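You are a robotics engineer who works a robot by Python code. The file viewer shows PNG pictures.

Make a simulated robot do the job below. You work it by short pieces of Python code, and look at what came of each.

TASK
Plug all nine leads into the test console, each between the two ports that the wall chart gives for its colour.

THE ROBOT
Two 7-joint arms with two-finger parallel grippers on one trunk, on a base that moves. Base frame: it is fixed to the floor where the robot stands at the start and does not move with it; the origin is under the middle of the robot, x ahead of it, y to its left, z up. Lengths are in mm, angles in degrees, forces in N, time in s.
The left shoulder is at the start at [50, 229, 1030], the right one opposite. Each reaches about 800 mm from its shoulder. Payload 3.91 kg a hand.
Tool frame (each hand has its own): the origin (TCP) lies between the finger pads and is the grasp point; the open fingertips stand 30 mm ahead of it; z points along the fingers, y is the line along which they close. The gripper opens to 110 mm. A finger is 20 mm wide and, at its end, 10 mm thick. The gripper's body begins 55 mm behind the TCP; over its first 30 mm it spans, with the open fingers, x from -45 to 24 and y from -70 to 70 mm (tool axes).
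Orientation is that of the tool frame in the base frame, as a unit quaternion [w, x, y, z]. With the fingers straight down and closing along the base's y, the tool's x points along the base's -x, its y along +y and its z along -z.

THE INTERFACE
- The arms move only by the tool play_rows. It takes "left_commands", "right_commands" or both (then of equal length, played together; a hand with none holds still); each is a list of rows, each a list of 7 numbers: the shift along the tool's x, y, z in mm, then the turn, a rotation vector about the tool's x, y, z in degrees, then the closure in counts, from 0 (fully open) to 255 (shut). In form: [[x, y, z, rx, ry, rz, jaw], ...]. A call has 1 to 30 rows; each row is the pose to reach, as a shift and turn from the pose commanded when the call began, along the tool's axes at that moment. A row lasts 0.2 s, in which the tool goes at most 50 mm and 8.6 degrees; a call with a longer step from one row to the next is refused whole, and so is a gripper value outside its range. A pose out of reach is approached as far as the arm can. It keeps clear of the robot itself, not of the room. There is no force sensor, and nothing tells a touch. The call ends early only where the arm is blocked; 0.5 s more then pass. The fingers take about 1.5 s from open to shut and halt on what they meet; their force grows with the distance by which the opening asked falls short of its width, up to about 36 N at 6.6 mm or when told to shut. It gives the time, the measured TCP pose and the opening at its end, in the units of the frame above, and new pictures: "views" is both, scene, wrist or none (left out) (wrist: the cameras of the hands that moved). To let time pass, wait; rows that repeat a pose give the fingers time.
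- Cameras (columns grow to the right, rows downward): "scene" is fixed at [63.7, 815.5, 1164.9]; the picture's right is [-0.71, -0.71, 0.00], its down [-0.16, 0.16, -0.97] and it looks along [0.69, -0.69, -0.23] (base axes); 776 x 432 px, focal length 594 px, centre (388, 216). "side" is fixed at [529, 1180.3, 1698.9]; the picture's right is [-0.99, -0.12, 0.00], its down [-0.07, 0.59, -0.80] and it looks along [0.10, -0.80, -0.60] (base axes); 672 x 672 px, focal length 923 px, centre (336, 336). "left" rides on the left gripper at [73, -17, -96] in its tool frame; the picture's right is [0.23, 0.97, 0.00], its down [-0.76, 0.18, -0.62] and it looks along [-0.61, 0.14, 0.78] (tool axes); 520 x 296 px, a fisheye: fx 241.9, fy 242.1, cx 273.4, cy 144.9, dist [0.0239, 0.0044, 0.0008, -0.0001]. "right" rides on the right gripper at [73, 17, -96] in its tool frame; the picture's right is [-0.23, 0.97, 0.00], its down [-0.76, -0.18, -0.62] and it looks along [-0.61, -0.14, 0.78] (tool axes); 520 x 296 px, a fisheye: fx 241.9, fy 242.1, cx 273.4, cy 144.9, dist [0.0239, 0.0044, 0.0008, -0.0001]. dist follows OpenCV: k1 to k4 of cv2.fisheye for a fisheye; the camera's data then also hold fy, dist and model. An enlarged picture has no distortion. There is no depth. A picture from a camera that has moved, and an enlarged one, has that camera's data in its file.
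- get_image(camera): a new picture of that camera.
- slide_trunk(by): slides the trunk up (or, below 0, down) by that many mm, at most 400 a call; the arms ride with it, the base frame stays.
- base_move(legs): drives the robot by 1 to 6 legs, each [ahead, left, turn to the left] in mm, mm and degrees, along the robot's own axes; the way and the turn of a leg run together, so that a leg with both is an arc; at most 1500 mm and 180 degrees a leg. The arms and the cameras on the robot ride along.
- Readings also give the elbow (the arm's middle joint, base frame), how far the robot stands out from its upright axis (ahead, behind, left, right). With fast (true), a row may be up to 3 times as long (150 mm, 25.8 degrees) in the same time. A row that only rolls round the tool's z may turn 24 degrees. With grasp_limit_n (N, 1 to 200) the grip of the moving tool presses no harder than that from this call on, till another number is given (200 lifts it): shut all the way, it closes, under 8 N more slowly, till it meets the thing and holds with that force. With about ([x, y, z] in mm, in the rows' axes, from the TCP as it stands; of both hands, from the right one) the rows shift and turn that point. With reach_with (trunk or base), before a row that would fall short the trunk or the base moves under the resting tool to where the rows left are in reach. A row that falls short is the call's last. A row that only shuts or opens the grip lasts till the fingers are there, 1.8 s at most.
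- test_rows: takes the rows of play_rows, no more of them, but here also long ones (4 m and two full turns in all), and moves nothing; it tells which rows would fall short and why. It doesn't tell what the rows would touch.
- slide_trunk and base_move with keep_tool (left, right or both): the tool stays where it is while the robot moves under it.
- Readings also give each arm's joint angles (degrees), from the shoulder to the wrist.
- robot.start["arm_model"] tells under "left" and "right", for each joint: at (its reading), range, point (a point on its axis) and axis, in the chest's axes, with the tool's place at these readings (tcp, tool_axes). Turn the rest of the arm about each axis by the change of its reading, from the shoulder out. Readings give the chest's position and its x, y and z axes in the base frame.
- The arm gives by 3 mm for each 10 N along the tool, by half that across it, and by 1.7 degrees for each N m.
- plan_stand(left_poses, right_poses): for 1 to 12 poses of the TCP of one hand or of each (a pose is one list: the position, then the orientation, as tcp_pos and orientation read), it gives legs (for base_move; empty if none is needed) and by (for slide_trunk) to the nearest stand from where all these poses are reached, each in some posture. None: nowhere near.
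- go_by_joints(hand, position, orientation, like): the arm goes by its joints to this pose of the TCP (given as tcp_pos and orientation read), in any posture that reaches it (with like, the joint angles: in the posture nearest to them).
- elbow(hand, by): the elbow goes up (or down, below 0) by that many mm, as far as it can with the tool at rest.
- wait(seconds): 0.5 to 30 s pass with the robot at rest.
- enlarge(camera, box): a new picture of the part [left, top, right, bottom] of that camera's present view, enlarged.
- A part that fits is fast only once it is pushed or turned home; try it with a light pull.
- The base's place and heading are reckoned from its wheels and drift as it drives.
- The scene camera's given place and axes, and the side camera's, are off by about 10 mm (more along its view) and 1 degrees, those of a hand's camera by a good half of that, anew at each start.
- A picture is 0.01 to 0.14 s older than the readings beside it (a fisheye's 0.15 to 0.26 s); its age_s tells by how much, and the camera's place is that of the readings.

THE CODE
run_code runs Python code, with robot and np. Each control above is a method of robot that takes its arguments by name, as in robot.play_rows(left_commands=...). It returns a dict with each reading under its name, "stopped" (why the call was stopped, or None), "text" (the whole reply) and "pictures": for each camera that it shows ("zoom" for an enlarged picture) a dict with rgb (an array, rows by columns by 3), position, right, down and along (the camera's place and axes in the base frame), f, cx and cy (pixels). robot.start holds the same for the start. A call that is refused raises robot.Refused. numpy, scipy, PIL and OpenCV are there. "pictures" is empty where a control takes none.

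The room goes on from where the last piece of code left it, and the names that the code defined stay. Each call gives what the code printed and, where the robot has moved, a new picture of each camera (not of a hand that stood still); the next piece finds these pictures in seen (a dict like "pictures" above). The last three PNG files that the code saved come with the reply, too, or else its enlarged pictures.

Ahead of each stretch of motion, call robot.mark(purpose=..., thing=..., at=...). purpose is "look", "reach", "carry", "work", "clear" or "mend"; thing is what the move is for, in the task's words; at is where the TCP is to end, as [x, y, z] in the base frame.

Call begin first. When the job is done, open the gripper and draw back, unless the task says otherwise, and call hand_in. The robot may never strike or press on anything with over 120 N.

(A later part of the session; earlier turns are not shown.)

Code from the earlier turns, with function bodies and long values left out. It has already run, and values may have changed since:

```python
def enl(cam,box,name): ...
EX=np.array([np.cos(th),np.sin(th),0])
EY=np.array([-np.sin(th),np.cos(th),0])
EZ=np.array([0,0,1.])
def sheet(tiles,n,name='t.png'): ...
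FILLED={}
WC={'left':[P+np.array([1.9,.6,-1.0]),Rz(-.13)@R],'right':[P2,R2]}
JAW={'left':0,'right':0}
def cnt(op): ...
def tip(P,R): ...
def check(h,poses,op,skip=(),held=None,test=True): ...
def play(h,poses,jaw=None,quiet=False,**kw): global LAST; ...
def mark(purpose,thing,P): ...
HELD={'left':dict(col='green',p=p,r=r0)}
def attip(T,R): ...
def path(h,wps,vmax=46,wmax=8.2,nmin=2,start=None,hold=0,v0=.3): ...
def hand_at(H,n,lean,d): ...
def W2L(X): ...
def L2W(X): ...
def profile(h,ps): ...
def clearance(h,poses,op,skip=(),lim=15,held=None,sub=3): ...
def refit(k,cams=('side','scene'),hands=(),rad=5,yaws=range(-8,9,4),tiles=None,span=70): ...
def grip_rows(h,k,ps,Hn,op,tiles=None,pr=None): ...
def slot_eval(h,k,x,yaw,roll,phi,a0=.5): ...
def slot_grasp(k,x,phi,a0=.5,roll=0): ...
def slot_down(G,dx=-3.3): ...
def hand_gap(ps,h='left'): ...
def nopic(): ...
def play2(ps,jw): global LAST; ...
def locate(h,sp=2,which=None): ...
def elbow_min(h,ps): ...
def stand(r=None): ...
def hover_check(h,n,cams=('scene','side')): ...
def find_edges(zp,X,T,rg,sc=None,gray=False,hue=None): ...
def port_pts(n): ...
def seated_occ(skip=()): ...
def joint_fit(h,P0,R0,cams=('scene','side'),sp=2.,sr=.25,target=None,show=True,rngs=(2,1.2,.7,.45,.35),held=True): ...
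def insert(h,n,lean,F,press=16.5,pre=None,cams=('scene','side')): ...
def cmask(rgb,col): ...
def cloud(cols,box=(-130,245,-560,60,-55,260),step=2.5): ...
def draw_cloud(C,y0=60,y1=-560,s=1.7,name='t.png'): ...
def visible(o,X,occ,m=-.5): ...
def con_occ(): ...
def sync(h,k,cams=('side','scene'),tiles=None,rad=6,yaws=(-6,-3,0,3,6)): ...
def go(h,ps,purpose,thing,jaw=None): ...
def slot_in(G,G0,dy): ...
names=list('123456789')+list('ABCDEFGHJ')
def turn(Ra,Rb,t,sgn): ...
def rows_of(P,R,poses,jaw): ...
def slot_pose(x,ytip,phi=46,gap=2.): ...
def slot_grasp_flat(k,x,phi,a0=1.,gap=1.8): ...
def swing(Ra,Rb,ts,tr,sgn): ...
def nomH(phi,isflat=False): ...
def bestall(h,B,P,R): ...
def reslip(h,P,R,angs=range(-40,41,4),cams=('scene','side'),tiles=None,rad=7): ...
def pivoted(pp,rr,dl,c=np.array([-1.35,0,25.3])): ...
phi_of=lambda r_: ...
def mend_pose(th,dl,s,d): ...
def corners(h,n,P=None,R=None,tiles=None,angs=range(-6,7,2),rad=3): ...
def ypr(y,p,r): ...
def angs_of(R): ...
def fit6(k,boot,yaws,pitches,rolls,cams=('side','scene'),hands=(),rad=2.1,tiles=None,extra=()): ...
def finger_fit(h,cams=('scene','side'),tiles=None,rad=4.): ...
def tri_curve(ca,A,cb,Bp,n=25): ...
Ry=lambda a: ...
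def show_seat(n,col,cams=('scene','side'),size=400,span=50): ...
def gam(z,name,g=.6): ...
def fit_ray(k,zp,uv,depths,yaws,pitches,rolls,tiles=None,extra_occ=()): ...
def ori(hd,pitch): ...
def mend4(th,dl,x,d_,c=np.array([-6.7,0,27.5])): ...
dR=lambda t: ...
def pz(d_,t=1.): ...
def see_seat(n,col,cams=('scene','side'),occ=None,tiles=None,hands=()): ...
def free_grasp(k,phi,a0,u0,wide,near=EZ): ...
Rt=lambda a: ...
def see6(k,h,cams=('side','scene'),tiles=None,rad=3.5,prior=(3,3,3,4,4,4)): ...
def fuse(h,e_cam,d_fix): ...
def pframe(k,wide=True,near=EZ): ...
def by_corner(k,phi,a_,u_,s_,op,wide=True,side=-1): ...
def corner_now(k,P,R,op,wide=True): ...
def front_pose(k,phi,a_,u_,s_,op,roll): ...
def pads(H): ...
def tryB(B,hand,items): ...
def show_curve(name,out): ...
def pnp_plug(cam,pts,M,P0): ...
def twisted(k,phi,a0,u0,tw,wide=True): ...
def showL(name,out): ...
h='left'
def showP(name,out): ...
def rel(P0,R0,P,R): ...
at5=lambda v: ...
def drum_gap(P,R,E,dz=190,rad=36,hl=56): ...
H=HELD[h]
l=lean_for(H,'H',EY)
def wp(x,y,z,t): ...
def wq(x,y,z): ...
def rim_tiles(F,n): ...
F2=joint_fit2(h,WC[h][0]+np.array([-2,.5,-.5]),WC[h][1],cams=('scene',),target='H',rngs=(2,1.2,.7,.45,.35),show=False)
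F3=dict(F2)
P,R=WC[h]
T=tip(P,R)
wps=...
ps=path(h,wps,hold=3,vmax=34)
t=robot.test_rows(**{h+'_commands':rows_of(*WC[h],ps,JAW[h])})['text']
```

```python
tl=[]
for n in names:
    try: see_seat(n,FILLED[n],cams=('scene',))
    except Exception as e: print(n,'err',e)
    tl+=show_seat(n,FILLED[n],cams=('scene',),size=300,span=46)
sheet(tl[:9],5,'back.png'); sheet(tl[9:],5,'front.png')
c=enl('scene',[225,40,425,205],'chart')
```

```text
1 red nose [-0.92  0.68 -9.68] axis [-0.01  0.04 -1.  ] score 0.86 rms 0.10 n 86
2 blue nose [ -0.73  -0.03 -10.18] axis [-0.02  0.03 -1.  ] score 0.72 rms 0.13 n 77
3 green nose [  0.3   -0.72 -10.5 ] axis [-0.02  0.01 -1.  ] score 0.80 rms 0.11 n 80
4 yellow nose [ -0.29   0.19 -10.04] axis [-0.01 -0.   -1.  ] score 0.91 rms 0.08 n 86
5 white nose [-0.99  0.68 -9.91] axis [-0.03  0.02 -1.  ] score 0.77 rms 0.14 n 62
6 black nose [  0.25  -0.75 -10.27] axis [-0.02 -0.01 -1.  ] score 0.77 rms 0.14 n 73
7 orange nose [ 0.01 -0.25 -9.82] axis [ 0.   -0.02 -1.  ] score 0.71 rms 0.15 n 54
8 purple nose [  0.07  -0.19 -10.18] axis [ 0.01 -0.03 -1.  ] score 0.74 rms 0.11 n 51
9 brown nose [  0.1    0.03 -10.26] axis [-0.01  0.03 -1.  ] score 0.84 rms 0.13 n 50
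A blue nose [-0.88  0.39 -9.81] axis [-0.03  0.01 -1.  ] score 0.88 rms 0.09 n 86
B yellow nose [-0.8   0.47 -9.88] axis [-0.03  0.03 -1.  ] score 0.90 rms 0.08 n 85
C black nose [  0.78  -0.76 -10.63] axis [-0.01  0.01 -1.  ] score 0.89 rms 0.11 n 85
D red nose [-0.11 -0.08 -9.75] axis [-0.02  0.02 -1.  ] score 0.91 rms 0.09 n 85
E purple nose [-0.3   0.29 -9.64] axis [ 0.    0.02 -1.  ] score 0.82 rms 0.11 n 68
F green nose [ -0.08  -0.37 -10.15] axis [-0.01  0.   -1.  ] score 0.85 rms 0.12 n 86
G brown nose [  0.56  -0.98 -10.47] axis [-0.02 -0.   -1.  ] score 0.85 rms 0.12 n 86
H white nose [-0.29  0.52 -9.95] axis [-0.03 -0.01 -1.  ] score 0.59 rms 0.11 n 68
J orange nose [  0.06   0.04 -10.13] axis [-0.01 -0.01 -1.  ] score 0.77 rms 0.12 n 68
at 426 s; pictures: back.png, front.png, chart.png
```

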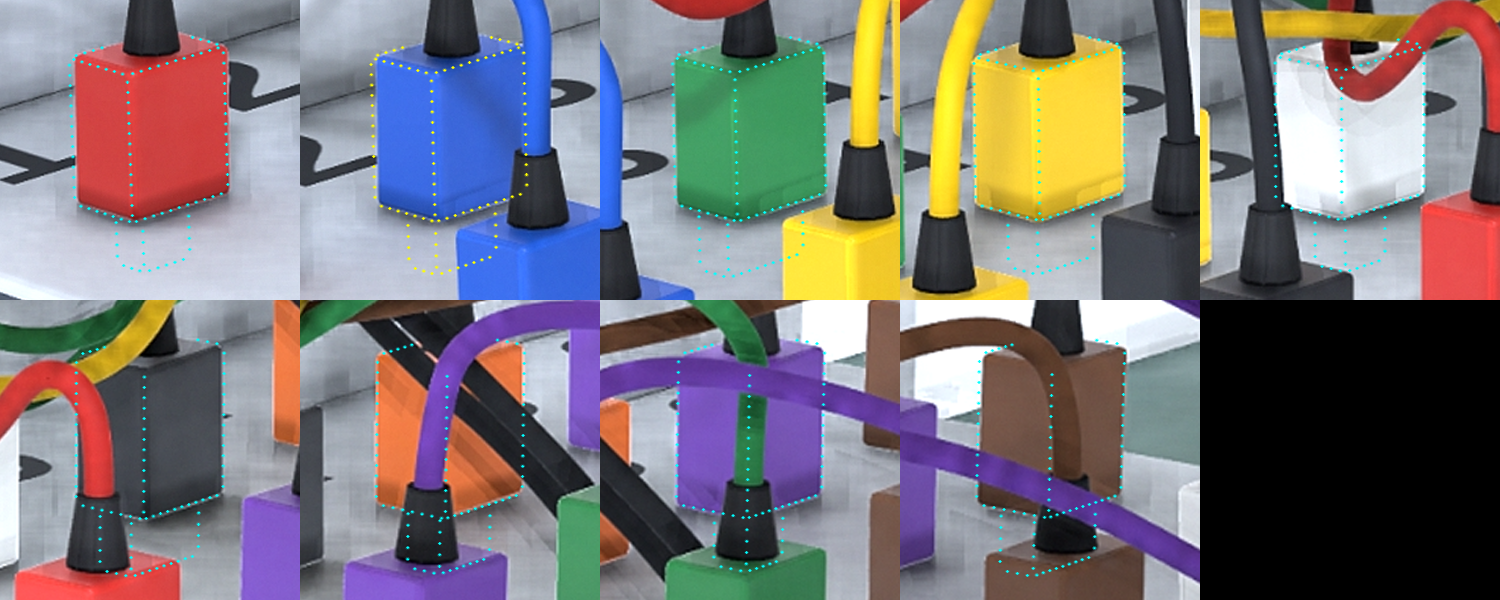

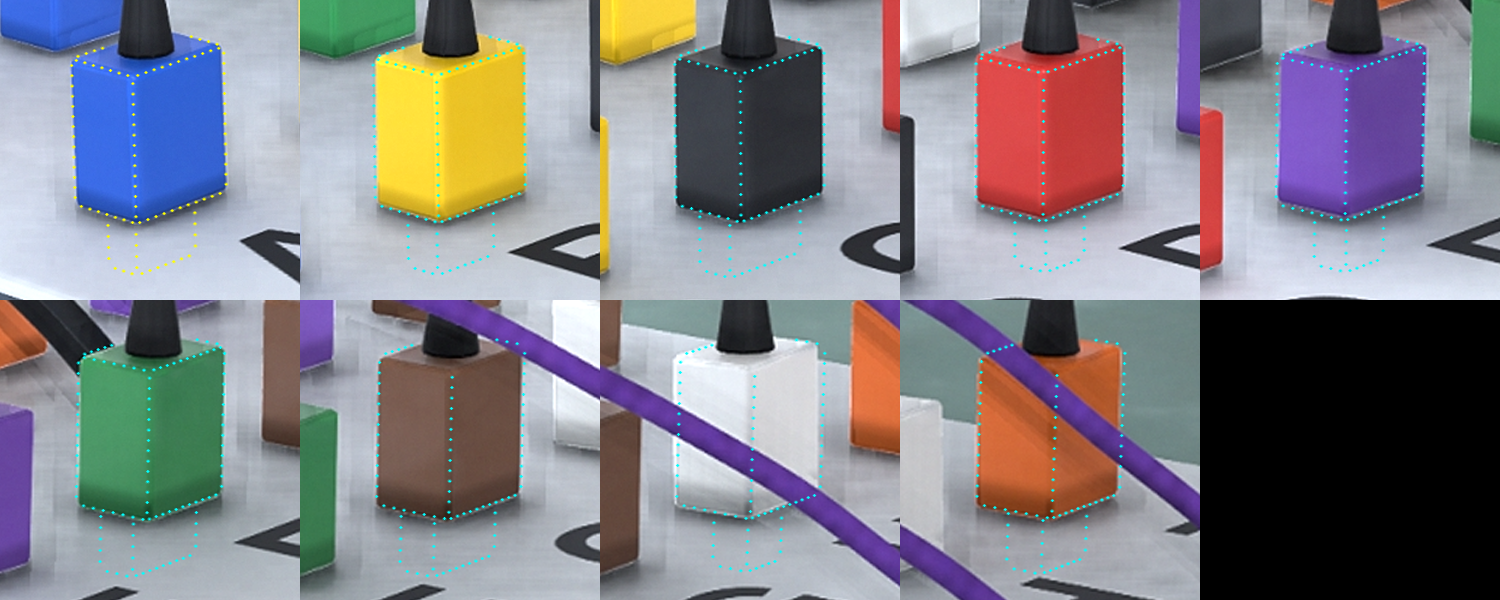

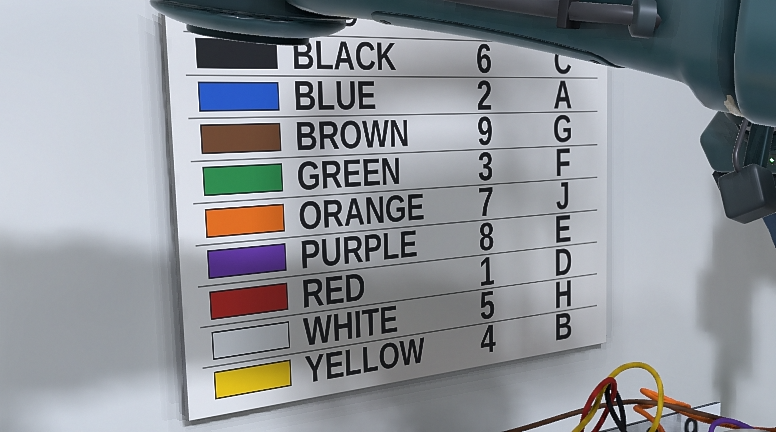

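Request:
hand_in()

```text
Handed in.
```

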